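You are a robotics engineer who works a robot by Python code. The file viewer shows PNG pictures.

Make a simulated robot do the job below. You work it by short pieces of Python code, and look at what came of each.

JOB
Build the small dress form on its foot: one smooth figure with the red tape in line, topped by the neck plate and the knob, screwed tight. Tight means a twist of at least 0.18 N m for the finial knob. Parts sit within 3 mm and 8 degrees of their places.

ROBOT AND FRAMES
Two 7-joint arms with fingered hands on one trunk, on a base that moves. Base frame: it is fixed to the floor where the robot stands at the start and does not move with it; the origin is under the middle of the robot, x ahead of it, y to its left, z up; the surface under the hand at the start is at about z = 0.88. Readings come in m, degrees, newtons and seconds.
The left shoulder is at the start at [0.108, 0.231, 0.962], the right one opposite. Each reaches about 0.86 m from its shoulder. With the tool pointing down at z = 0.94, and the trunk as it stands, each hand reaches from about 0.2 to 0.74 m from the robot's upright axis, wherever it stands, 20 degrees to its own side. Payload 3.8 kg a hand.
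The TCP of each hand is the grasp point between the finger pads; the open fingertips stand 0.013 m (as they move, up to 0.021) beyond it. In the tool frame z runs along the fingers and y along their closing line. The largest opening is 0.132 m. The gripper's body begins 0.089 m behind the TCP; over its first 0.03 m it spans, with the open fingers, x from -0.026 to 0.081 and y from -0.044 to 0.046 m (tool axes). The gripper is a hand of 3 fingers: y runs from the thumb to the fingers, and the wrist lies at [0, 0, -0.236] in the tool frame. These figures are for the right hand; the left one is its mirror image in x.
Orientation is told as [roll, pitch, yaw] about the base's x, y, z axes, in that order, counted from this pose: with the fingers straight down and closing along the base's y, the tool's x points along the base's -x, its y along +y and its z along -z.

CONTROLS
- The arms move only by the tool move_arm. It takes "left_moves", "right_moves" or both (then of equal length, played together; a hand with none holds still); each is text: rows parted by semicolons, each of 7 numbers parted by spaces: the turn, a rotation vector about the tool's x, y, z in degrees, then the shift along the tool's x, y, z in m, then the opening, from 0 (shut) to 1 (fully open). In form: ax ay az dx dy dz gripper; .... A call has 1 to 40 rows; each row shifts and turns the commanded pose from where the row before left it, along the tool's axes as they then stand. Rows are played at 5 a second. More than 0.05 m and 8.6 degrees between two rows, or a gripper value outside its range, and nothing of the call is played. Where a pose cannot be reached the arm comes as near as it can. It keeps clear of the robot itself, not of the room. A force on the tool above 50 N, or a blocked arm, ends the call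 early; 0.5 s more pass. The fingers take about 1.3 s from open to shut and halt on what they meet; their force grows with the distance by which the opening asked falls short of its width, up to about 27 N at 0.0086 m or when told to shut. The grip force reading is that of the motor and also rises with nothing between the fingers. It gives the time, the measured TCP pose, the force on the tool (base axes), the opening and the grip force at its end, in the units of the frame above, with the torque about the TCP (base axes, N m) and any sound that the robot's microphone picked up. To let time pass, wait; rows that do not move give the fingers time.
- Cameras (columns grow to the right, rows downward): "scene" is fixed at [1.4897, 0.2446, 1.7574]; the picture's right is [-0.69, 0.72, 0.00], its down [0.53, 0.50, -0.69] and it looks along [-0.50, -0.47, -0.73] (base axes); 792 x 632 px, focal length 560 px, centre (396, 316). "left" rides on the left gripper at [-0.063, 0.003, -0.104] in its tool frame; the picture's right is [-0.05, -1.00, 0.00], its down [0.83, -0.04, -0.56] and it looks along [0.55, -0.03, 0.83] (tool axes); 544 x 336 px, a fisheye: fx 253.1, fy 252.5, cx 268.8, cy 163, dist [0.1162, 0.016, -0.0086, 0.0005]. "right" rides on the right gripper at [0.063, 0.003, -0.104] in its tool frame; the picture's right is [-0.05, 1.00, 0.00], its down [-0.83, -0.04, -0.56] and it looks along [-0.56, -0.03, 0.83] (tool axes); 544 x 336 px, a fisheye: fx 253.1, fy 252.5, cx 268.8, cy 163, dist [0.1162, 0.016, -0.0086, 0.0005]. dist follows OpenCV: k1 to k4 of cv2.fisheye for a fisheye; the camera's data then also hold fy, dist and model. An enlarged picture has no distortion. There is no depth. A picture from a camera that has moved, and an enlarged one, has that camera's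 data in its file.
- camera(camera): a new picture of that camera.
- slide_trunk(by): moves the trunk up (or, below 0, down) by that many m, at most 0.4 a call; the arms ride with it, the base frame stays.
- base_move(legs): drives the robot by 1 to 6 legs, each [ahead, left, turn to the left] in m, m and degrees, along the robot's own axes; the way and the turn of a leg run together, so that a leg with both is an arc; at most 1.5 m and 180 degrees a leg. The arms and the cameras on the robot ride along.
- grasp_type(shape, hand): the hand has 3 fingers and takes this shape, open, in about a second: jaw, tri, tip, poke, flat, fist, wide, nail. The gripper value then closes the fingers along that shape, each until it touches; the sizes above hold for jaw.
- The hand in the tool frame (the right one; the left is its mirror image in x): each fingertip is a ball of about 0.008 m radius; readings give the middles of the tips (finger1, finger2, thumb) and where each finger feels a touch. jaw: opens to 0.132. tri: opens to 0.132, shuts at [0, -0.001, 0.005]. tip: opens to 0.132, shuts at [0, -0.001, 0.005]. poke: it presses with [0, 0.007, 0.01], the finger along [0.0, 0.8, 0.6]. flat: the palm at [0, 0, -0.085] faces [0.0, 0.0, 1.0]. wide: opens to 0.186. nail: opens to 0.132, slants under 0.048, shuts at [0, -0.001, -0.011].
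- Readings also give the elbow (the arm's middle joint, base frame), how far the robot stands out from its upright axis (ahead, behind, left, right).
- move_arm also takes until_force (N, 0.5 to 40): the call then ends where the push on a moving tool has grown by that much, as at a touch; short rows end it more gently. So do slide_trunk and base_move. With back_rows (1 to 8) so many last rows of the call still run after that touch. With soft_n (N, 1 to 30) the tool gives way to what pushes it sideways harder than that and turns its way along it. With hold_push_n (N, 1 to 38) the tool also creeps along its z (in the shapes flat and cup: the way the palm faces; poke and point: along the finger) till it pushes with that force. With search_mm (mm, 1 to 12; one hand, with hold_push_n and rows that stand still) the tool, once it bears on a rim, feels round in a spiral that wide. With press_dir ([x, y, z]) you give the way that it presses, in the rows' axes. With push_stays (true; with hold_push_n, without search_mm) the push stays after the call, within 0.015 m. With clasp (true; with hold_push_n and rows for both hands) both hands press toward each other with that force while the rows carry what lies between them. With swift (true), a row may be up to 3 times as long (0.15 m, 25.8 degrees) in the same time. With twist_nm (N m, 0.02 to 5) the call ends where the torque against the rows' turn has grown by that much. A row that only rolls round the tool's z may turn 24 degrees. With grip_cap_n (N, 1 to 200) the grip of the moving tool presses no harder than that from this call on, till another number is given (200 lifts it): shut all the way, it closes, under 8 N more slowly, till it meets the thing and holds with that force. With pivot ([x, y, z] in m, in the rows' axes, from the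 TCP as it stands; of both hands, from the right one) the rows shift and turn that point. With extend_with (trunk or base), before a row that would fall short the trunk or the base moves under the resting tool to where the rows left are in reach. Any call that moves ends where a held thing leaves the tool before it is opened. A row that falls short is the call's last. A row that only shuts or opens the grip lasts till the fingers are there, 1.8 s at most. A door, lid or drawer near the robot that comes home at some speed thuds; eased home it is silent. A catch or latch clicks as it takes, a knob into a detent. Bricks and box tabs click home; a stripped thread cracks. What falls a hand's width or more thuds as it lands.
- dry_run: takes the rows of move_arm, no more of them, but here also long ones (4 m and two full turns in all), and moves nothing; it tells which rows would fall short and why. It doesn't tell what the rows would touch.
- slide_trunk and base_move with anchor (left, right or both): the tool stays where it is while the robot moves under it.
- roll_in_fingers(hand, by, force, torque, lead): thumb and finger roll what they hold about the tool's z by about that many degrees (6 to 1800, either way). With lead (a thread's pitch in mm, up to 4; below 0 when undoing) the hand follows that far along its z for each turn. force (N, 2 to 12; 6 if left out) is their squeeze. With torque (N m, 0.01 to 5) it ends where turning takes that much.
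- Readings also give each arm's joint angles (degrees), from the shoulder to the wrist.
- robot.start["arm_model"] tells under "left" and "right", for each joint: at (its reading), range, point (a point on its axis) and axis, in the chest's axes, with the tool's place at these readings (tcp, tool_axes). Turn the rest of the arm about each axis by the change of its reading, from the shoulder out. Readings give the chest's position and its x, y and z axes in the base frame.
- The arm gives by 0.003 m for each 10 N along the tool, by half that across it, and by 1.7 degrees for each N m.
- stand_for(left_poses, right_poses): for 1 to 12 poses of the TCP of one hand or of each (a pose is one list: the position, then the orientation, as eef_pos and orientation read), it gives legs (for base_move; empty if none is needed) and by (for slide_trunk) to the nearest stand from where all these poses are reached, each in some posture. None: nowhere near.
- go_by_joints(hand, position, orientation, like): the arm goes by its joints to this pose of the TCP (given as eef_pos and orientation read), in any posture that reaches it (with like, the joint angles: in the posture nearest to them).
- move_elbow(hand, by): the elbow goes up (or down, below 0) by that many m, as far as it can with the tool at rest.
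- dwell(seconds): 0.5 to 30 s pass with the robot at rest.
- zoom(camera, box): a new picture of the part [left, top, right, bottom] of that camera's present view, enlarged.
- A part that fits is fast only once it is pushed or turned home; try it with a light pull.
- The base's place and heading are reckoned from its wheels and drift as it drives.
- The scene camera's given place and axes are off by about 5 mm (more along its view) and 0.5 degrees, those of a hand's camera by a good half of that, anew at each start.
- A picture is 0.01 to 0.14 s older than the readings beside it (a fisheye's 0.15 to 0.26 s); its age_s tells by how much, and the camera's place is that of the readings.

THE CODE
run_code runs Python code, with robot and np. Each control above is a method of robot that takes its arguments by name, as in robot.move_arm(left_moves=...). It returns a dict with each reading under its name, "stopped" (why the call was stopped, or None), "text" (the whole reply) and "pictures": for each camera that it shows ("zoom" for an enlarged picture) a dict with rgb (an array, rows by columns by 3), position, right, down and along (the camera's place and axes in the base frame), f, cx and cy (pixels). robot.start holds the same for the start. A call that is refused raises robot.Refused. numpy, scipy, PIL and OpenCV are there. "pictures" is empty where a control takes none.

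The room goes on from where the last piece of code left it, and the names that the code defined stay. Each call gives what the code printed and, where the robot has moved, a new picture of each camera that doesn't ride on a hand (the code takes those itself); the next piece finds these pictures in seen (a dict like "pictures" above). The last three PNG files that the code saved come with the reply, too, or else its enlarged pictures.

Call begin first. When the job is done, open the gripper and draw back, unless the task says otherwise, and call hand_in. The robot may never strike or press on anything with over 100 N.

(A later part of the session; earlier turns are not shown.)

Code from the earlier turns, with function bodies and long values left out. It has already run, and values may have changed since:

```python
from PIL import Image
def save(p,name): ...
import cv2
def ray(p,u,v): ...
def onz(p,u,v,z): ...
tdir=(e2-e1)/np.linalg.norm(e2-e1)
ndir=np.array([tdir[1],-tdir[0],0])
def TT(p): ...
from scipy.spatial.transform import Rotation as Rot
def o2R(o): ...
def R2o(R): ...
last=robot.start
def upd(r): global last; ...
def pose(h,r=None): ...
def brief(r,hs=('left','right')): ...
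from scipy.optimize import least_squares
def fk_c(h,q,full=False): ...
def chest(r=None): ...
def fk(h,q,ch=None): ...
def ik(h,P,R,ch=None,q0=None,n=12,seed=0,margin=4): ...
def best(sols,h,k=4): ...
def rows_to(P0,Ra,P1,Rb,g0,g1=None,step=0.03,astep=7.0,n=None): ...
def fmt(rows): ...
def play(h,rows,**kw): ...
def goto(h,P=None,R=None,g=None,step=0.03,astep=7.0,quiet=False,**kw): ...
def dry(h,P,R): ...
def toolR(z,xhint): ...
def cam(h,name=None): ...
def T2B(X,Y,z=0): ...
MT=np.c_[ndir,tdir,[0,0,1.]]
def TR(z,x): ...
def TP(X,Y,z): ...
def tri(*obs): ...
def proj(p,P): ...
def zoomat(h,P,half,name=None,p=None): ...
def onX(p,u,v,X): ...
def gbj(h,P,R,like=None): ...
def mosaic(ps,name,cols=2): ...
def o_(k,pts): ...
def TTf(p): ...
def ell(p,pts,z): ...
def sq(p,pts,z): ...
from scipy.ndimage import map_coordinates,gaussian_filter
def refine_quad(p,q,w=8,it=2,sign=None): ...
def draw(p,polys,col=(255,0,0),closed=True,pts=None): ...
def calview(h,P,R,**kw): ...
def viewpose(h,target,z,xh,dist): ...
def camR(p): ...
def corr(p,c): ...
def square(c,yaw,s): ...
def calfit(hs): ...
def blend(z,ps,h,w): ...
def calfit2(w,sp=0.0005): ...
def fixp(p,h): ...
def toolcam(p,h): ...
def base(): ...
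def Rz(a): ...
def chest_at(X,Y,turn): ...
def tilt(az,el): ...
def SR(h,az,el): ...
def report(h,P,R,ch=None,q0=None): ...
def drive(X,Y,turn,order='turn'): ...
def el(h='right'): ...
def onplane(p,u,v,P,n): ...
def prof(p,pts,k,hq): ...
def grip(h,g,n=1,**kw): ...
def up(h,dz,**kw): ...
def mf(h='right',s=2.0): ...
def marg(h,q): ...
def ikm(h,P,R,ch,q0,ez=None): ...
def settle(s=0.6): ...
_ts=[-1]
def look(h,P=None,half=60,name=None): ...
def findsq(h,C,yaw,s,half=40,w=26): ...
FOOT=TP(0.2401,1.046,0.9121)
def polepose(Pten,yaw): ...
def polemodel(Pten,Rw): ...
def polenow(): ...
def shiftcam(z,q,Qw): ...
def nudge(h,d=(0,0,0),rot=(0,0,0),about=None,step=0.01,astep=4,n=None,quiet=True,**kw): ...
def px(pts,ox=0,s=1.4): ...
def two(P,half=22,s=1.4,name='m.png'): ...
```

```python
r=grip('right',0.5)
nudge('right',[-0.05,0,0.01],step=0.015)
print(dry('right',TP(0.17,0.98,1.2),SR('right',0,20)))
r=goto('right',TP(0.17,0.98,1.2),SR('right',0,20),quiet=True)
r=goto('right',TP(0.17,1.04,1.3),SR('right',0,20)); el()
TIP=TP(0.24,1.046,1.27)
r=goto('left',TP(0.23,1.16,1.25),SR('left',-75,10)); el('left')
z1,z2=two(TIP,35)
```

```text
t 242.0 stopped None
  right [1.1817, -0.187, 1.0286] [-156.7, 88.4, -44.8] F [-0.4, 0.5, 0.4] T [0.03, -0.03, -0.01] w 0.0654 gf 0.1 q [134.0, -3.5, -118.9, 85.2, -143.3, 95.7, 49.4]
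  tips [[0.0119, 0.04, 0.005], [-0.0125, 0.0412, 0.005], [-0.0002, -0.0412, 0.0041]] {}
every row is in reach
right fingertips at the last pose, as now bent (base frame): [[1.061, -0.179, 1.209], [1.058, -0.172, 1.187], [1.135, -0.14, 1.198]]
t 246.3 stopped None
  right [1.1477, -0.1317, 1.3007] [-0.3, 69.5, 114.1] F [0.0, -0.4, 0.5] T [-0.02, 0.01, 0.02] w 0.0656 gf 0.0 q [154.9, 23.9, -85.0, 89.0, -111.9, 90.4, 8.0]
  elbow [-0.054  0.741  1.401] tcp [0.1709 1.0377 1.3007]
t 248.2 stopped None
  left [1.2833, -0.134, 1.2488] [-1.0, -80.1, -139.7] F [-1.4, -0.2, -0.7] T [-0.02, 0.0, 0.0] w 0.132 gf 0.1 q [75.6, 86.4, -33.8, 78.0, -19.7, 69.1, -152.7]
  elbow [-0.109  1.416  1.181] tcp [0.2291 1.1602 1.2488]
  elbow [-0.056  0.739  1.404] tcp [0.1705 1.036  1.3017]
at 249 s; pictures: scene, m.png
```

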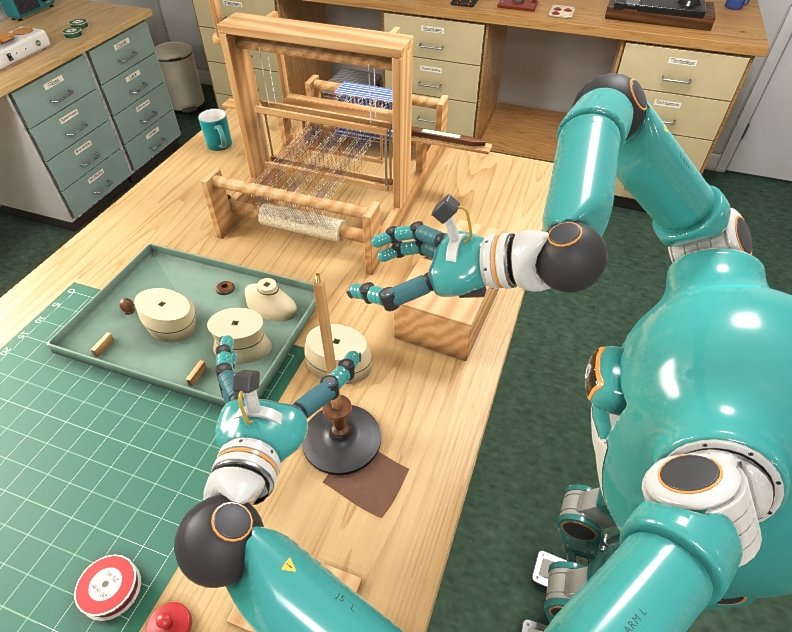

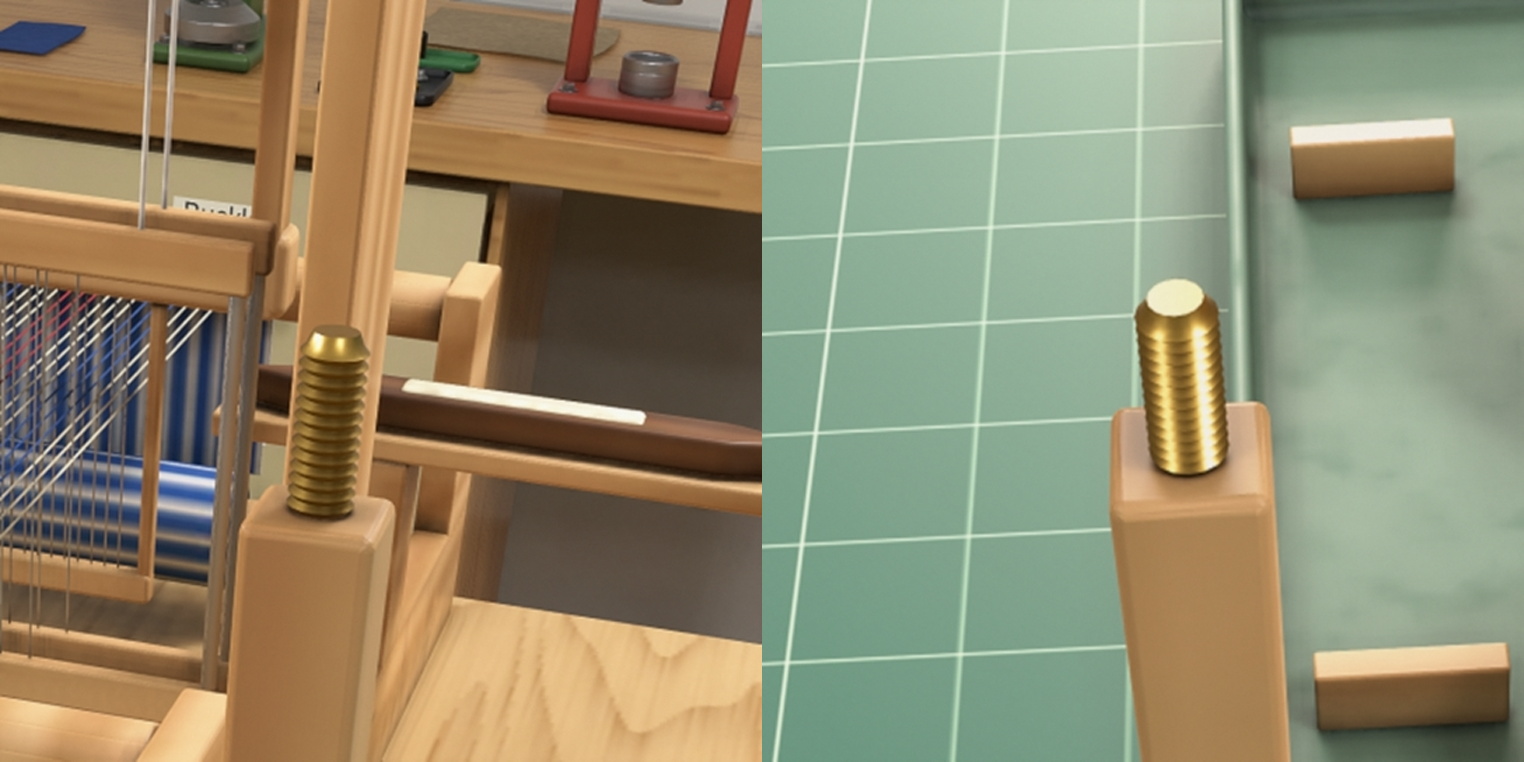

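```python
x,e=tri((z1,*px([(337,331)])[0]),(z2,*px([(1176,297)],762)[0])); print('stud tip',TTf(x).round(4),e); STUD=x
x,e=tri((z1,*px([(378,540)])[0]),(z2,*px([(1112,520)],762)[0])); print('corner',TTf(x).round(4),e)
print(sq(z2,px([(1112,412),(1270,402),(1276,510),(1112,520)],762),x[2]))
print('pitch: rings', TTf(onplane(z1,*px([(330,375)])[0],STUD,tdir)).round(4),TTf(onplane(z1,*px([(320,510)])[0],STUD,tdir)).round(4))
r=goto('right',TP(0.15,0.95,1.25),SR('right',0,25),quiet=True)
r=goto('right',TP(0.27,0.888,1.04),SR('right',0,40),g=0.92); el()
zA,qA=findsq('right',TP(0.318,0.89,0.9475),0,0.013,half=50); print(sq(zA,qA,0.9475)); save(dict(rgb=draw(zA,[qA])),'z.png'); look('right',name='r.png');
```

```text
stud tip [0.244  1.0443 1.2753] [0.0005, 0.0005]
corner [0.2374 1.0501 1.2612] [0.0001, 0.0001]
(array([0.2436, 1.0442]), array([12. , 11.8, 12. , 11.7]), 1.3)
pitch: rings [0.2439 1.0443 1.2716] [0.2436 1.0443 1.2609]
t 252.5 stopped None
  right [1.0502, -0.2832, 1.0391] [0.3, 49.9, 114.3] F [0.3, -0.9, 0.3] T [0.0, -0.02, 0.01] w 0.1219 gf 0.1 q [127.0, 41.8, -96.5, 106.2, -123.1, 73.7, 11.7]
  elbow [0.035 0.609 1.28 ] tcp [0.2686 0.8863 1.0391]
(array([0.3139, 0.8902]), array([12.8, 12.7, 12.7, 12.8]), 0.5)
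at 253 s; pictures: scene, z.png, r.png
```

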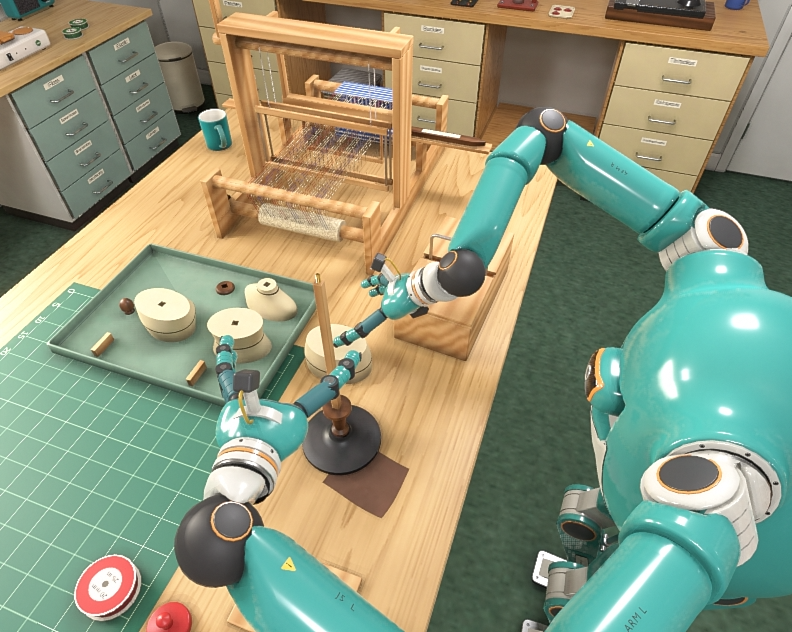

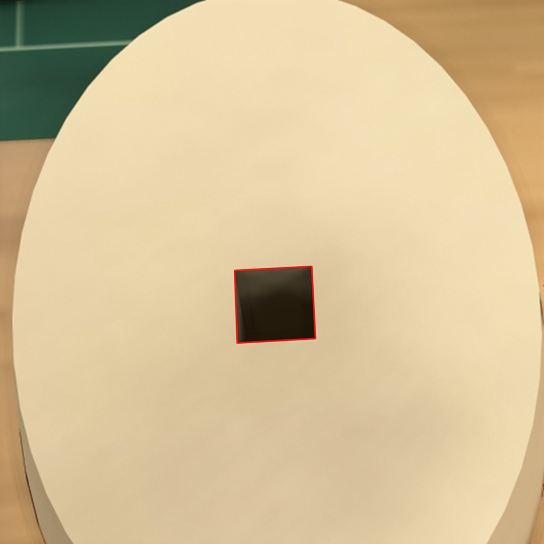

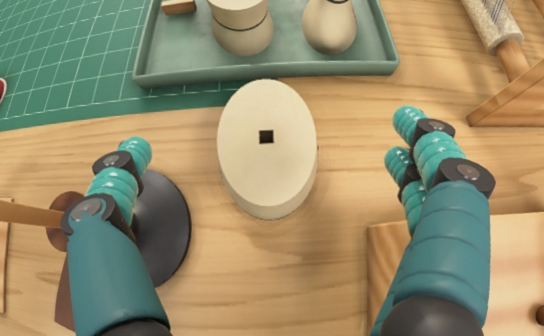

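```python
c,_,yw=sq(zA,qA,0.9465); print(c,yw)
Rg=SR('right',yw,30); Pg=TP(c[0],c[1],0.913)-Rg[:,2]*0.005
r=goto('right',Pg+[0,0,0.06]-0.01*ndir,Rg,quiet=True)
r=goto('right',Pg,Rg,step=0.008,until_force=3); settle(); el()
a=look('right')
r=grip('right',0.0,grip_cap_n=15)
b=look('right'); mosaic([a,b],'m.png')
zg,qg=findsq('right',TP(c[0],c[1],0.9465),yw,0.013,half=40); print(sq(zg,qg,0.9465)); PGA=pose('right'); el()
```

```text
[0.3143 0.8903] 0.5
t 257.1 stopped None
  right [1.0701, -0.3168, 0.9156] [0.1, 59.9, 115.1] F [0.5, 0.1, 0.0] T [-0.01, 0.05, 0.0] w 0.1219 gf 0.1 q [112.2, 31.8, -106.2, 98.4, -151.4, 71.5, 26.6]
  elbow [0.057 0.639 1.188] tcp [0.3073 0.8906 0.9157]
t 260.5 stopped None
  right [1.07, -0.3167, 0.916] [-0.1, 60.1, 115.0] F [0.0, 0.6, -0.6] T [0.03, -0.02, 0.01] w 0.0917 gf 15.4 q [112.2, 31.9, -106.2, 98.5, -151.4, 71.4, 26.7]
  tips [[0.012, 0.0519, 0.0051], [-0.012, 0.0538, 0.0062], [0.0003, -0.0557, 0.0036]] {'right_touch': [[0.0114, 0.0469, 0.0061], [-0.011, 0.0482, 0.0052], [-0.0009, -0.0494, 0.005]]}
(array([0.3161, 0.8915]), array([13., 13., 13., 13.]), -0.1)
  elbow [0.06  0.637 1.187] tcp [0.3072 0.8904 0.916 ]
at 261 s; pictures: scene, m.png
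```

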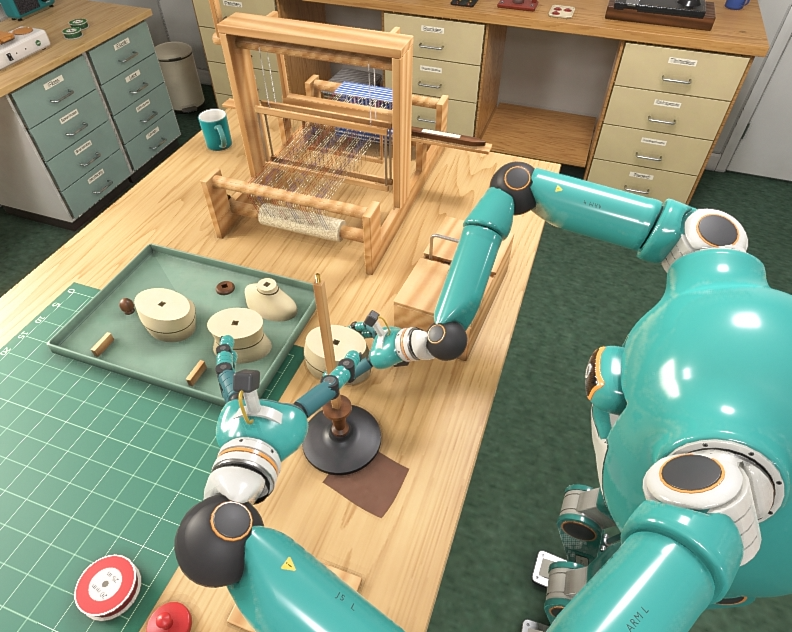

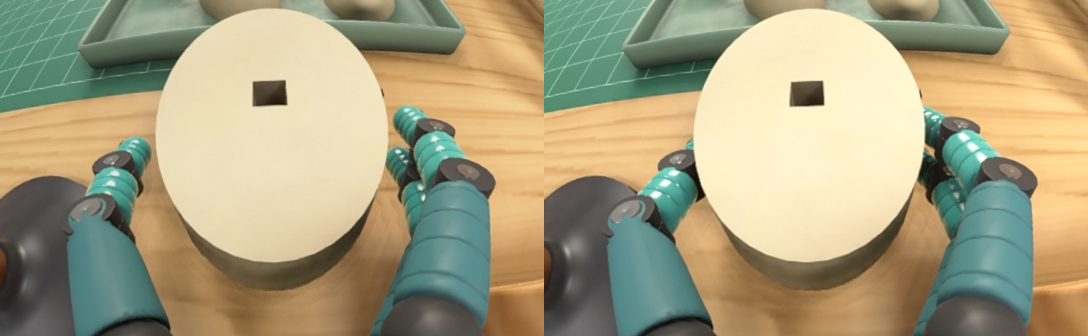

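```python
def tzoom(h,box):
    if last['t']!=_ts[0]: settle(0.7); _ts[0]=last['t']
    return robot.zoom(camera=h,box=box)['pictures']['zoom']
zraw=tzoom('right',[120,0,420,300]); zt0=toolcam(zraw,'right'); save(zt0,'z.png')
r=up('right',0.04,step=0.008); 
zt1=toolcam(tzoom('right',[120,0,420,300]),'right'); save(zt1,'z2.png'); print(last['right_touch'])
```

```text
t 263.0 stopped None
  right [1.0714, -0.3176, 0.9552] [0.1, 60.1, 115.2] F [-0.3, -0.4, -1.5] T [0.02, 0.0, 0.0] w 0.0909 gf 15.4 q [115.7, 34.4, -103.9, 100.7, -147.2, 72.1, 23.5]
[[0.0105, 0.0475, 0.0061], [-0.0108, 0.0477, 0.0059], [-0.001, -0.0499, 0.0041]]
at 264 s; pictures: scene, z.png, z2.png
```

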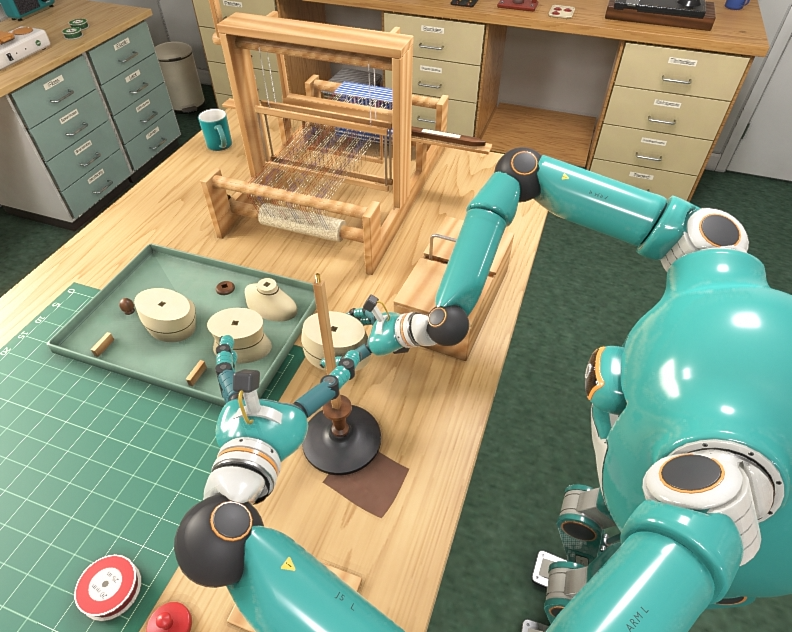

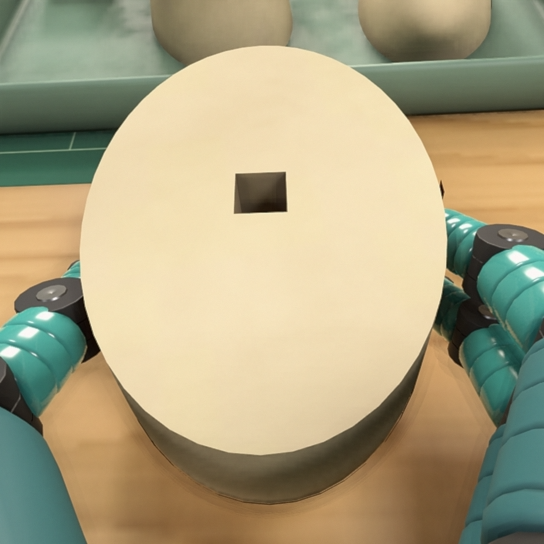

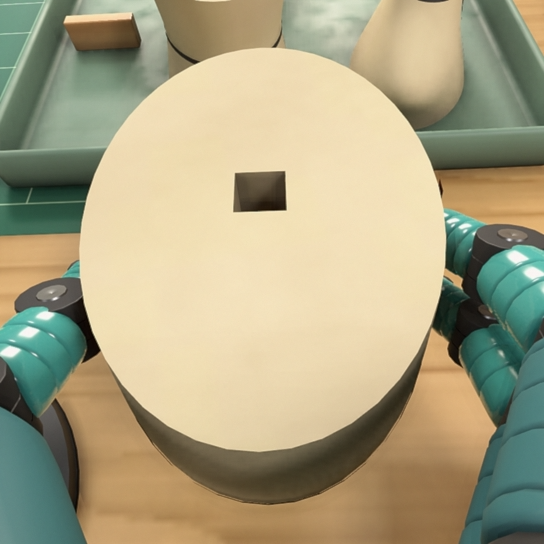

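```python
def edgepts(p,C,w=6):
    im=gaussian_filter(np.asarray(p['rgb']).astype(float),(1,1,0)); T=np.roll(C,-1,0)-np.roll(C,1,0); N=np.c_[T[:,1],-T[:,0]];N/=np.linalg.norm(N,axis=1)[:,None]
    N*=np.sign(np.sum(N*(C-C.mean(0)),1))[:,None]; s=np.arange(-w,w+.01,.25); out=[]
    for x,n in zip(C,N):
        xy=x[None]+s[:,None]*n; v=np.stack([map_coordinates(im[...,ch],[xy[:,1],xy[:,0]],order=1,mode='nearest') for ch in range(3)],1)
        g=np.linalg.norm(np.gradient(v,axis=0),axis=1); j=np.argmax(g); m=(g>0.7*g[j])&(np.abs(s-s[j])<2.5); out.append(x+n*np.sum(s[m]*g[m])/max(np.sum(g[m]),1e-9))
    return np.array(out),N
SQ=np.array([[i*.0065,j*.0065,0] for i,j in [(1,1),(1,-1),(-1,-1),(-1,1)]])
def mkmodel(zt,Pw,Rw,ps,a,b,w=14):
    # Pw,Rw: top-hole centre and axes in the world while lying flat; ps: tool pose
    P,R=ps; Pt=R.T@(Pw-P); Rt=R.T@Rw
    q=refine_quad(zt,proj(zt,Pt+SQ@Rt.T),w=10,it=3,sign=1)
    Q=np.array([Rt.T@(onplane(zt,*u,Pt,Rt[:,2])-Pt) for u in q]); Pt=Pt+Rt@Q.mean(0); d=np.roll(Q,-1,0)-Q; an=np.degrees(np.angle(np.exp(4j*np.arctan2(d[:,1],d[:,0])).sum())/4); Rt=Rt@Rz(an)
    H=np.array([Rt.T@(onplane(zt,*u,Pt,Rt[:,2])-Pt) for u in q]); print('hole side',np.linalg.norm(d,axis=1).round(4),'dyaw',round(an,2))
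    th=np.linspace(0,2*np.pi,72,endpoint=False); O=np.c_[a*np.cos(th),b*np.sin(th),0*th]
    E,_=edgepts(zt,proj(zt,Pt+O@Rt.T),w); O=np.array([Rt.T@(onplane(zt,*u,Pt,Rt[:,2])-Pt) for u in E])
    return dict(O=O,H=H,P=Pt,R=Rt)
def fitmodel(m,zt,w=8):
    Pt,Rt=m['P'].copy(),m['R'].copy()
    for ww in (w,4):
        E,N=edgepts(zt,proj(zt,Pt+m['O']@Rt.T),ww); q=refine_quad(zt,proj(zt,Pt+m['H']@Rt.T),w=ww,sign=1)
        def res(x):
            R=Rt@Rot.from_rotvec(x[3:]).as_matrix();P=Pt+x[:3]
            return np.r_[np.sum((proj(zt,P+m['O']@R.T)-E)*N,1),3*(proj(zt,P+m['H']@R.T)-q).ravel()]
        o=least_squares(res,np.zeros(6),loss='soft_l1',f_scale=0.5,x_scale='jac'); Pt=Pt+o.x[:3];Rt=Rt@Rot.from_rotvec(o.x[3:]).as_matrix()
    print('shift mm',(m['R'].T@(Pt-m['P'])*1000).round(1),'rot',Rot.from_matrix(m['R'].T@Rt).as_rotvec(degrees=True).round(2),'med res',np.median(np.abs(res(np.zeros(6)))).round(2))
    return Pt,Rt,draw(zt,[proj(zt,Pt+m['O']@Rt.T),proj(zt,Pt+m['H']@Rt.T)])
mA=mkmodel(zt0,TP(0.3161,0.8915,0.9465),MT@Rz(-0.1),PGA,0.061,0.0443)
_,_,i0=fitmodel(mA,zt0); SP,SRt,i1=fitmodel(mA,zt1); mosaic([i0,i1],'m.png')
```

```text
hole side [0.013  0.013  0.0129 0.013 ] dyaw -0.02
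shift mm [0. 0. 0.] rot [-0.01  0.01  0.02] med res 0.03
shift mm [ 0.5  0.2 -0.1] rot [-0.06  0.79 -0.03] med res 0.11
at 264 s; pictures: m.png
```

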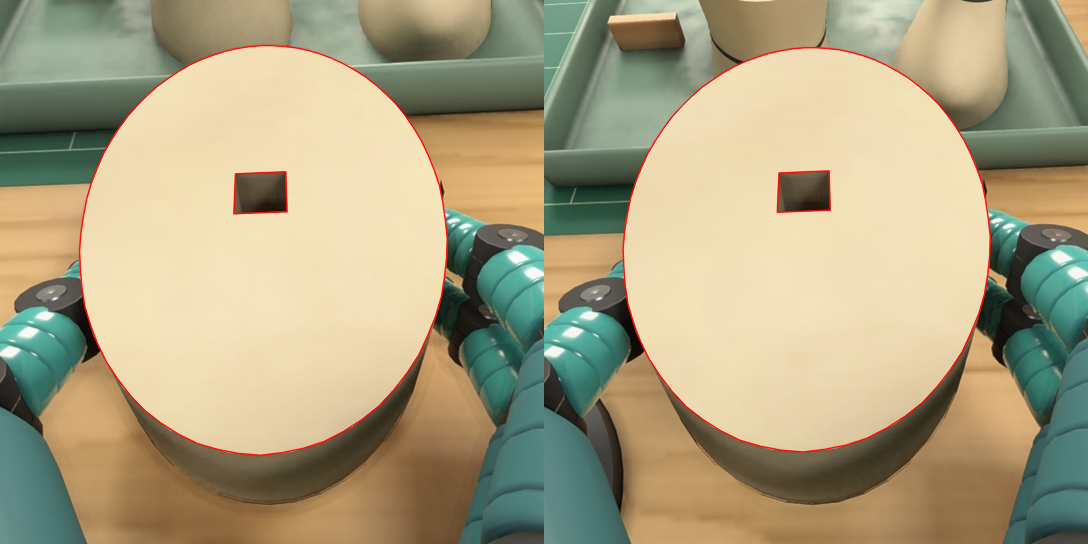

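```python
r=goto('left',TP(0.22,1.21,1.24),SR('left',-78,10),quiet=True)
Rl=pose('left')[1]
for sgn in (1,-1):
    rows=[[0,0,sgn*20,0,0,0,1]]*9; print(sgn,robot.dry_run(left_moves=fmt(rows))['text'][:200])
PB=TP(0.2401,1.046,0.9121); PT=TP(0.2436,1.0442,1.2612); PYAW=0.7
def poleat(z): return PB+(PT-PB)*(z-PB[2])/(PT[2]-PB[2])
def secpose(zb,Hs):
    Rw=toolR(PT-PB,MT@Rz(PYAW)@[1,0,0]); top=poleat(zb)+Rw[:,2]*Hs; R=Rw@SRt.T; return top-R@SP,R
P,R=secpose(1.295,0.0665); print(TT(P))
r=goto('right',TP(0.29,0.88,1.15),SR('right',0,30),quiet=True); el()
r=goto('right',TP(0.25,0.9,1.34),SR('right',0,30)); el()
print(dry('right',P,R))
```

```text
1 left hand would fall short: row 3, 4, 5, 6, 7, 8, 9 (row 3: joint 6, 7 at its end (1 is at the shoulder); short by 0.001 m and 16.0 degrees; another posture of the arm reaches the last pose; with exte
-1 every row is in reach
left fingertips at the last pose, as now bent (base frame): [[1.28, -0.048, 1.228], [1.276, -0.051, 1.251], [1.368, -0.168, 1.24]]
[0.235 1.042 1.331]
  elbow [0.007 0.6   1.325] tcp [0.2889 0.8808 1.1496]
t 268.4 stopped None
  right [1.0539, -0.2614, 1.3402] [0.0, 59.9, 114.3] F [0.3, -0.8, -0.8] T [-0.03, -0.03, 0.03] w 0.0908 gf 15.2 q [150.9, 44.4, -85.2, 87.4, -103.4, 82.5, -13.6]
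  elbow [-0.042  0.623  1.399] tcp [0.2502 0.8987 1.3402]
every row is in reach
right fingertips at the last pose, as now bent (base frame): [[1.136, -0.221, 1.339], [1.13, -0.211, 1.318], [1.231, -0.167, 1.33]]
at 268 s; pictures: scene
```

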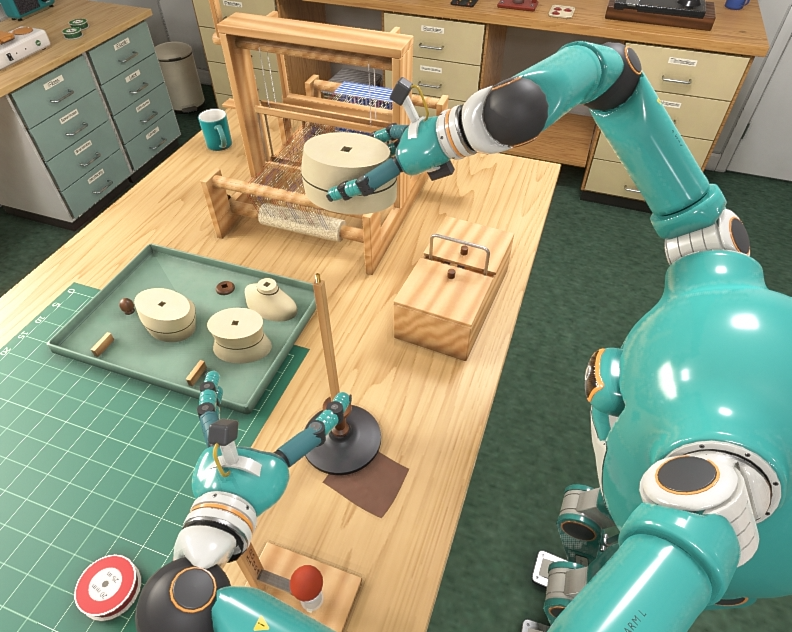

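```python
r=play('left',[[0,0,-20,0,0,0,1]]*9); brief(r,('left',))
r=goto('left',TP(0.225,1.18,1.19),pose('left')[1],quiet=True)
r=goto('right',P,R,step=0.02); el()
SP,SRt,i1=fitmodel(mA,toolcam(tzoom('right',[120,0,420,300]),'right'))
pl=look('left',name='l.png'); zl=look('left',poleat(1.285),35)
def secnow():
    P,R=pose('right'); return P+R@SP,R@SRt
def botq(Hs):
    P,R=secnow(); return P+(SQ-[0,0,Hs])@R.T
def topq(): return PT+(SQ*12/13)@(MT@Rz(PYAW)).T
Image.fromarray(cv2.resize(draw(zl,[proj(zl,botq(0.0665)),proj(zl,topq())],pts=proj(zl,STUD)),None,fx=1.5,fy=1.5)).save('z.png')
```

```text
t 270.6 stopped None
  left [1.3277, -0.1052, 1.2409] [-1.5, 79.8, 35.2] F [0.1, 0.3, -0.2] T [0.03, -0.03, -0.01] w 0.132 gf 0.1 q [92.1, 91.9, -64.2, 68.5, -3.9, 79.2, 12.5]
t 273.7 stopped None
  right [1.1778, -0.1875, 1.3312] [-0.6, 60.5, 115.2] F [-0.3, -0.2, -1.8] T [0.0, 0.0, 0.0] w 0.0908 gf 15.0 q [151.9, 20.9, -84.4, 66.3, -104.3, 82.5, -12.0]
  elbow [-0.049  0.75   1.388] tcp [0.2342 1.0421 1.3312]
shift mm [ 0.9  0.3 -0.1] rot [-0.01  1.12 -0.07] med res 0.17
at 274 s; pictures: scene, l.png, z.png
```

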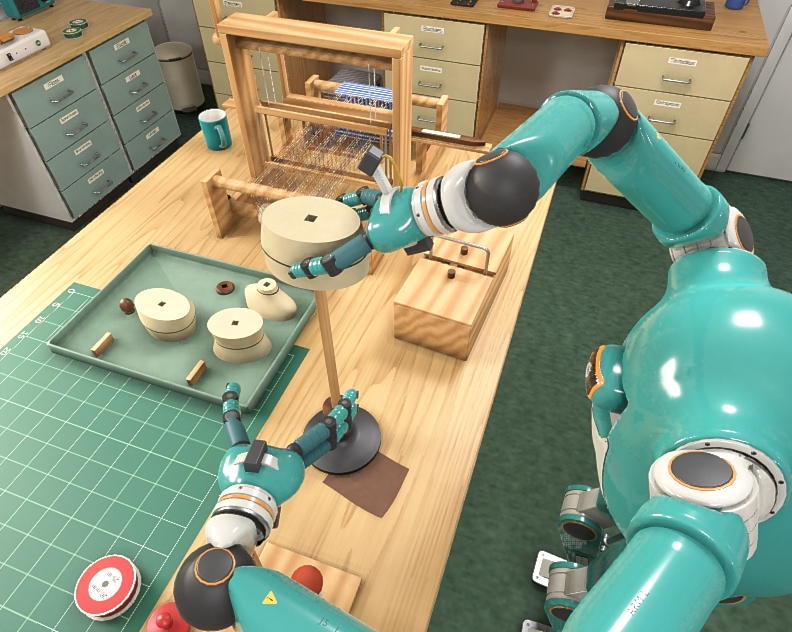

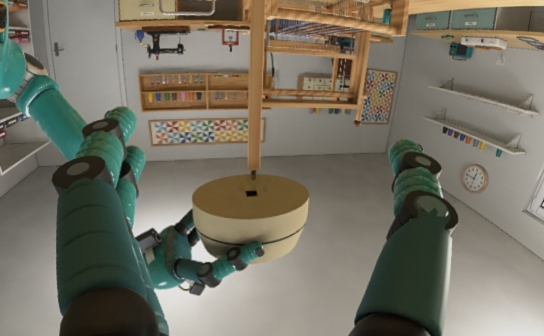

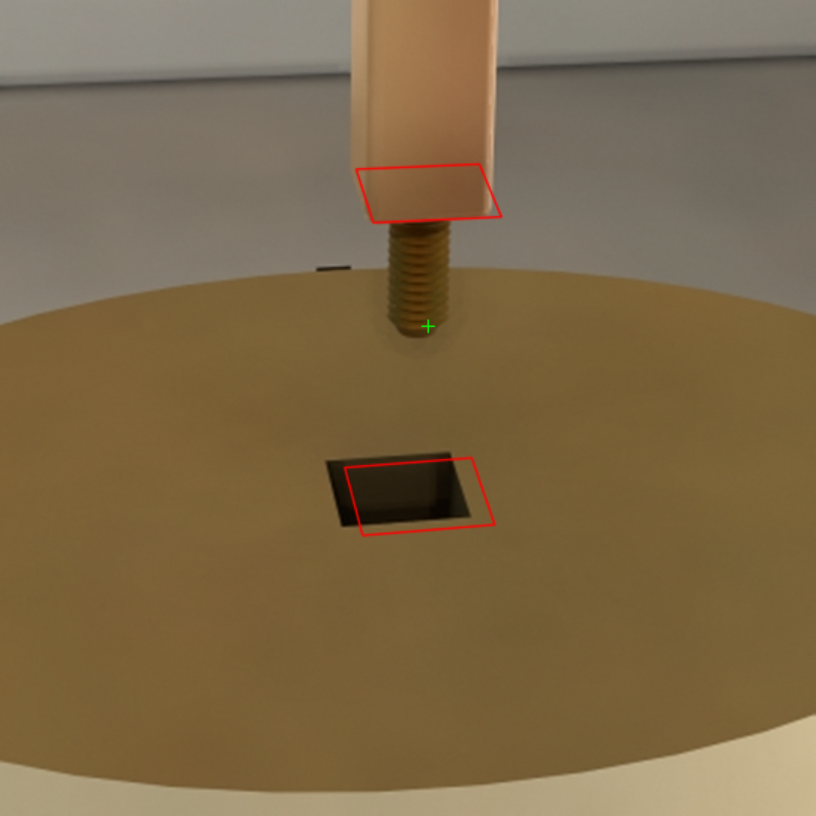

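```python
def LO(az,dist=0.135,z=1.19,e=10):
    a=np.radians(az); Rr_=TR(tilt(az,e),[0,0,1]); c=TTf(poleat(1.26)); return TP(c[0]-dist*np.cos(a),c[1]-dist*np.sin(a),z),Rr_
def findq(z,q0,w=5):
    im=np.asarray(z['rgb']).astype(np.float32).sum(2)
    c=q0.mean(0); k=int(np.abs(q0-c).max()*1.6)+2; T=np.zeros((2*k+1,2*k+1),np.float32)
    cv2.fillConvexPoly(T,np.int32((q0-c)*1.4+k),1.0); cv2.fillConvexPoly(T,np.int32(q0-c+k),-1.0)
    T[T>0]/=(T>0).sum(); T[T<0]/=(T<0).sum()
    sc=cv2.filter2D(np.log(im+30),-1,T); yy,xx=np.mgrid[:sc.shape[0],:sc.shape[1]]; sc[np.hypot(xx-c[0],yy-c[1])>70]=-9; v,u=np.unravel_index(np.argmax(sc),sc.shape)
    return refine_quad(z,q0-c+[u,v],w=w,it=2)
def pole_edges(z,z0=1.245,z1=1.258,w=26):
    im=gaussian_filter(np.asarray(z['rgb']).astype(float),(1,1,0)); out=[]
    for zz in np.linspace(z0,z1,9):
        c=proj(z,poleat(zz))[0]; t=proj(z,poleat(zz+.001))[0]-c; t/=np.linalg.norm(t); n=np.array([t[1],-t[0]])
        hw=np.abs((proj(z,poleat(zz)+(SQ*12/13)@(MT@Rz(PYAW)).T)-c)@n).max(); s=np.arange(-hw-w,hw+w,.25); xy=c+s[:,None]*n
        v=np.stack([map_coordinates(im[...,ch],[xy[:,1],xy[:,0]],order=1,mode='nearest') for ch in range(3)],1)
        k=(v[:,0]-v[:,2])/(v.sum(1)+20); mid=np.median(k[np.abs(s)<hw*.5]); 
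        lo=(mid+np.median(k[:12]))/2; hi=(mid+np.median(k[-12:]))/2; i0=np.argmin(np.abs(s)); i=i0;j=i0
        while i>0 and k[i]>lo:i-=1
        while j<len(s)-1 and k[j]>hi:j+=1
        out.append((xy[i],xy[j]))
    return np.array(out)
P2,R2=LO(-35); print(dry('left',P2,R2))
q1=findq(zl,proj(zl,botq(0.0665))); e1_=pole_edges(zl)
r=goto('left',*LO(-57),quiet=True); r=goto('left',P2,R2); el('left')
zl2=look('left',poleat(1.28),35); q2=findq(zl2,proj(zl2,botq(0.0665))); e2_=pole_edges(zl2)
mosaic([draw(zl,[q1],pts=e1_.reshape(-1,2)),draw(zl2,[q2],pts=e2_.reshape(-1,2))],'m.png')
```

```text
every row is in reach
left fingertips at the last pose, as now bent (base frame): [[1.135, -0.051, 1.177], [1.135, -0.055, 1.2], [1.282, -0.079, 1.188]]
t 277.5 stopped None
  left [1.2086, -0.0609, 1.1871] [-0.1, 80.0, 79.4] F [-0.3, 0.3, -0.7] T [0.0, 0.03, 0.02] w 0.132 gf 0.1 q [80.7, 127.5, -58.8, 143.8, -15.4, -5.7, 39.6]
  elbow [-0.301  1.422  1.288] tcp [0.1316 1.1224 1.1871]
at 278 s; pictures: scene, m.png
```

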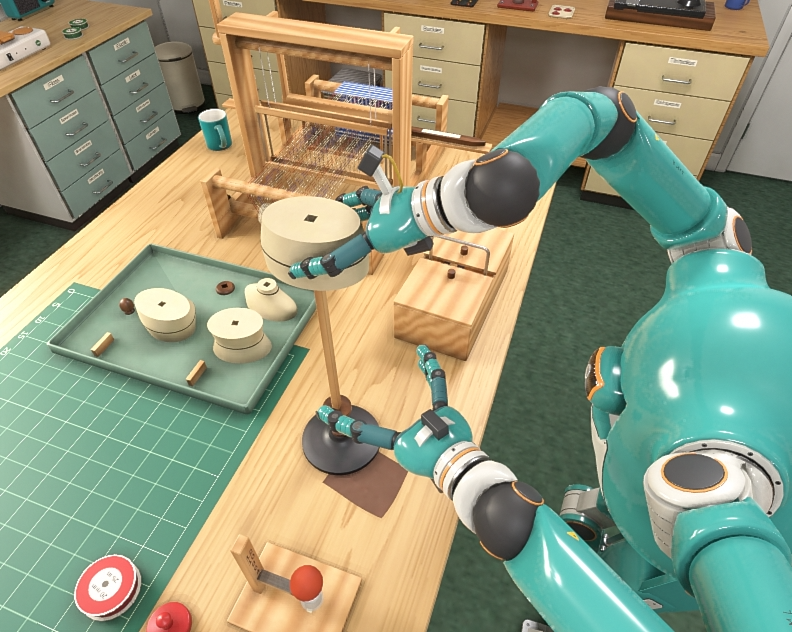

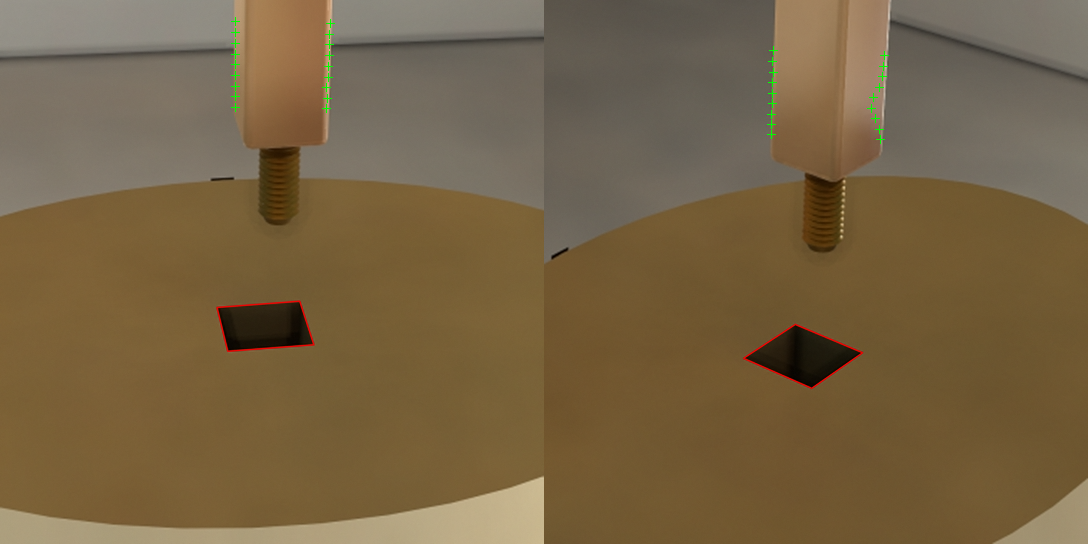

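```python
def pole_edges(z,z0=1.244,z1=1.256,w=22):
    im=gaussian_filter(np.asarray(z['rgb']).astype(float),(1,1,0)); G=[];info=[]
    c0=proj(z,poleat(z0))[0]; t=proj(z,poleat(z1))[0]-c0; t/=np.linalg.norm(t); n=np.array([t[1],-t[0]])
    zm=(z0+z1)/2; c=proj(z,poleat(zm))[0]; hw=np.abs((proj(z,poleat(zm)+(SQ*11.6/13)@(MT@Rz(PYAW)).T)-c)@n).max(); s=np.arange(-hw-w-6,hw+w+6,.25)
    v=0
    for zz in np.linspace(z0,z1,15):
        xy=proj(z,poleat(zz))[0]+s[:,None]*n; v=v+np.stack([map_coordinates(im[...,ch],[xy[:,1],xy[:,0]],order=1,mode='nearest') for ch in range(3)],1)
    g=np.linalg.norm(np.gradient(v,axis=0),axis=1); bestv=(-1,)
    for i in range(len(s)):
        for j in range(i+int((2*hw-4)*4),min(len(s),i+int((2*hw+5)*4))):
            if g[i]*g[j]>bestv[0]: bestv=(g[i]*g[j],i,j)
    return np.array([c+s[bestv[1]]*n,c+s[bestv[2]]*n]),zm
def offset(views):
    # views: (picture, hole quad, (edges,zm)); returns the hole's centre and yaw, and the pole's xy shift, from the same pictures
    A=[];b=[]
    for z,q,(e,zm) in views:
        o,d=ray(z,*e.mean(0)); ax=(PT-PB)/np.linalg.norm(PT-PB); n=np.cross(d,ax); n/=np.linalg.norm(n); A.append(n[:2]); b.append(n@(o-poleat(zm)))
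    sh=np.r_[np.linalg.lstsq(np.array(A),np.array(b),rcond=None)[0],0]
    Q=np.array([tri(*[(z,*q[i]) for z,q,_ in views])[0] for i in range(4)]); c=Q.mean(0); Qt=Q@MT; d=np.roll(Qt,-1,0)-Qt
    yaw=np.degrees(np.angle(np.exp(4j*np.arctan2(d[:,1],d[:,0])).sum())/4); off=MT.T@(c-poleat(c[2])-sh)
    print('hole z',c[2].round(4),'off mm',(off[:2]*1000).round(2),'yaw',round(yaw,1),'side',np.linalg.norm(d,axis=1).mean().round(4),'pole shift mm',(MT.T@sh*1000).round(1))
    return off,c,yaw,sh
V=[(zl,q1,pole_edges(zl)),(zl2,q2,pole_edges(zl2))]; print(V[0][2],V[1][2])
off,c,yw,sh=offset(V)
Pn,Rn=secnow(); print('model bottom',TTf(botq(0.0665).mean(0)).round(4),TTf(c).round(4),(MT.T@Rn).round(3),(MT.T@(PT-PB)/0.349).round(3))
```

```text
(array([[233.57864378,  54.43101218],
       [330.31445531,  56.08789715]]), 1.25) (array([[228.17924314,  83.04036756],
       [341.56809267,  88.06219997]]), 1.25)
hole z 1.294 off mm [-1.74 -1.32] yaw 0.6 side 0.0127 pole shift mm [-0.5 -0.1  0. ]
model bottom [0.2441 1.0427 1.2938] [0.2416 1.0426 1.294 ] [[ 1.    -0.009  0.013]
 [ 0.01   1.    -0.004]
 [-0.013  0.004  1.   ]] [ 0.01  -0.005  1.   ]
at 278 s; pictures: none, as the robot has not moved
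```

```python
BOFF=[pose('right')[1].T@(c-sh-botq(0.0665).mean(0))]
def bq(Hs): return botq(Hs)+pose('right')[1]@BOFF[0]
AZ=[-35]
def view1(Hs):
    z=look('left',poleat(1.272),32); return (z,findq(z,proj(z,bq(Hs))),pole_edges(z))
def swing(az):
    n=int(np.ceil(abs(az-AZ[0])/22))
    for a in np.linspace(AZ[0],az,n+1)[1:]: goto('left',*LO(a),quiet=True)
    AZ[0]=az
def measure(Hs):
    v1=view1(Hs); swing(-82 if AZ[0]>-60 else -38); v2=view1(Hs); V=[v1,v2]
    mosaic([draw(z,[q],pts=e[0]) for z,q,e in V],'m.png'); return offset(V)
nudge('right',[-off[0]-0.0001,-off[1],-0.011],step=0.003)
off,c,yw,sh=measure(0.0665); el()
```

```text
hole z 1.2848 off mm [0.97 0.42] yaw 0.6 side 0.0128 pole shift mm [-0.1 -0.6  0. ]
  elbow [-0.044  0.753  1.387] tcp [0.2368 1.0445 1.3189]
at 284 s; pictures: scene, m.png
```

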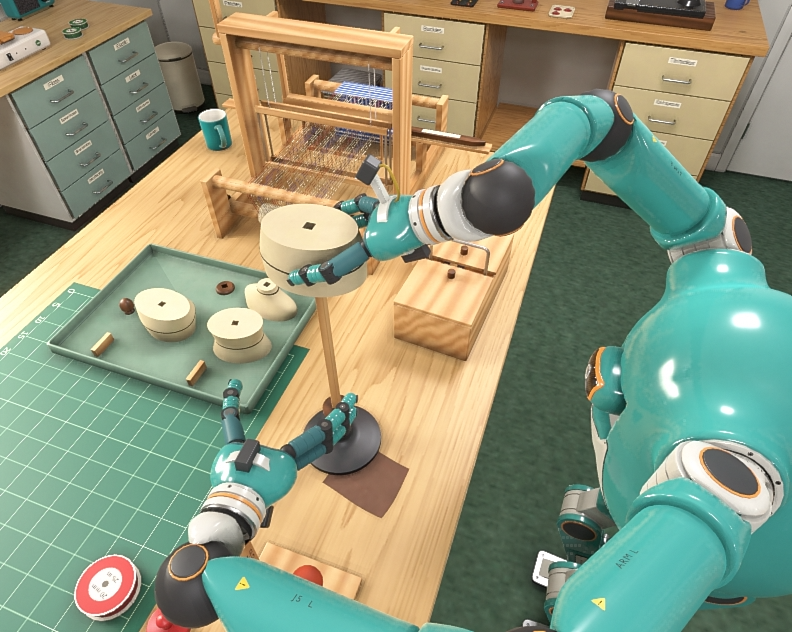

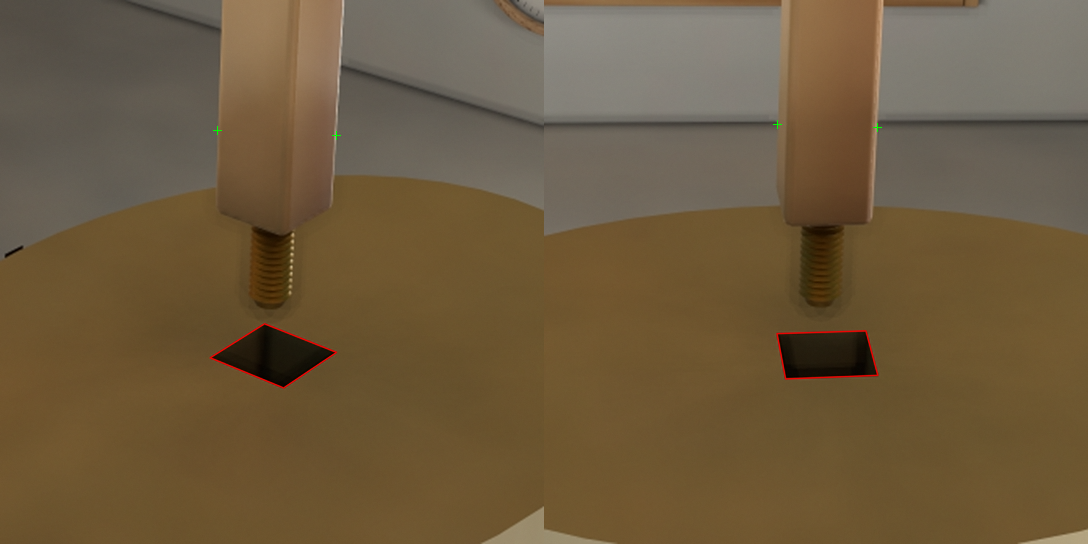

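```python
r=nudge('right',[-0.0009-0.0002,-0.0003,-0.0185],step=0.002,until_force=2,quiet=False)
def peek(P=None,half=20,s=1.4):
    P=poleat(1.262) if P is None else P
    z1=look('left',P,half); swing(-82 if AZ[0]>-60 else -38); z2=look('left',P,half)
    mosaic([cv2.resize(cv2.convertScaleAbs(draw(z,[]),alpha=1.5),None,fx=s,fy=s,interpolation=cv2.INTER_CUBIC) for z in (z1,z2)],'m.png'); return z1,z2
z1,z2=peek(); el()
```

```text
stopped: None F [-1.1  0.3 -0.6] tcp [0.2361 1.0441 1.3017] None
  elbow [-0.04   0.749  1.379] tcp [0.236  1.0443 1.3019]
at 291 s; pictures: scene, m.png
```

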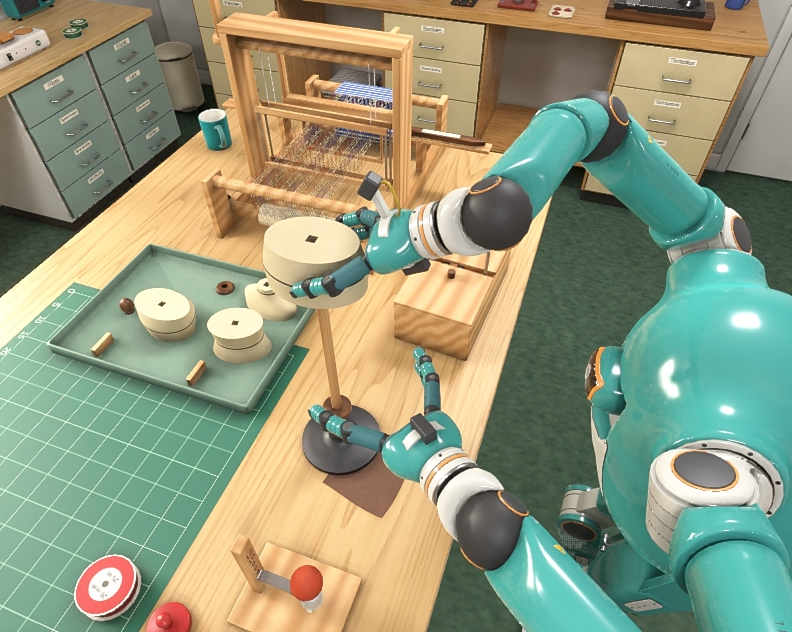

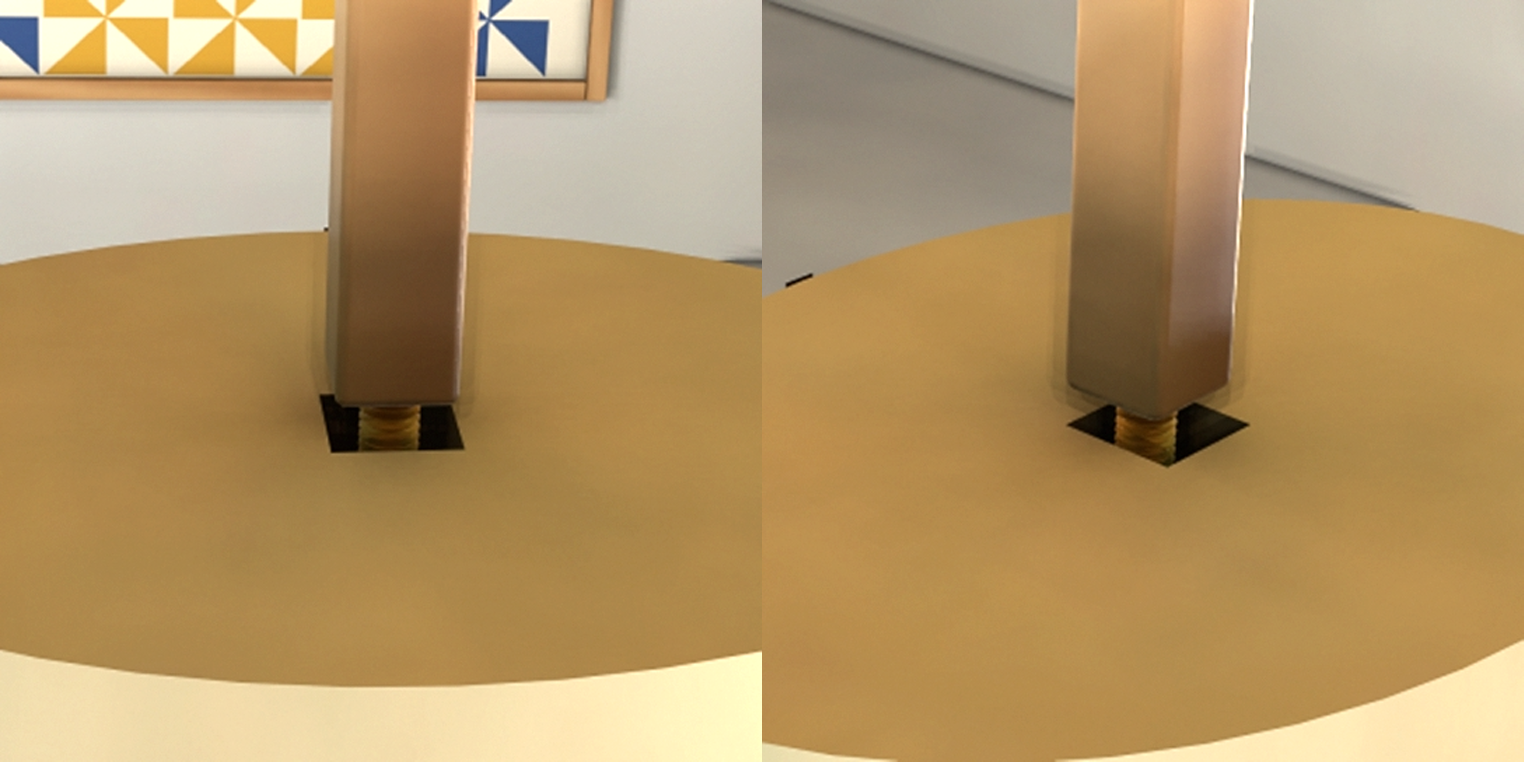

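```python
nudge('right',[0,-0.0011,-0.001]); 
z=look('left',poleat(1.262),20); 
r=nudge('right',[-0.0001,0,-0.012],step=0.001,until_force=2,quiet=False); mf(s=1)
z2=look('left',poleat(1.262),20)
mosaic([cv2.resize(cv2.convertScaleAbs(draw(z_,[]),alpha=1.5),None,fx=1.4,fy=1.4,interpolation=cv2.INTER_CUBIC) for z_ in (z,z2)],'m.png')
```

```text
stopped: None F [-1.1 -0.2 -0.8] tcp [0.2371 1.0437 1.2903] None
  meanF [-0.93  0.2  -0.51] T [-0.    0.04  0.  ] [[0.011, 0.0458, 0.006], [-0.0111, 0.0476, 0.0058], [-0.0017, -0.0505, 0.0039]]
at 296 s; pictures: scene, m.png
```

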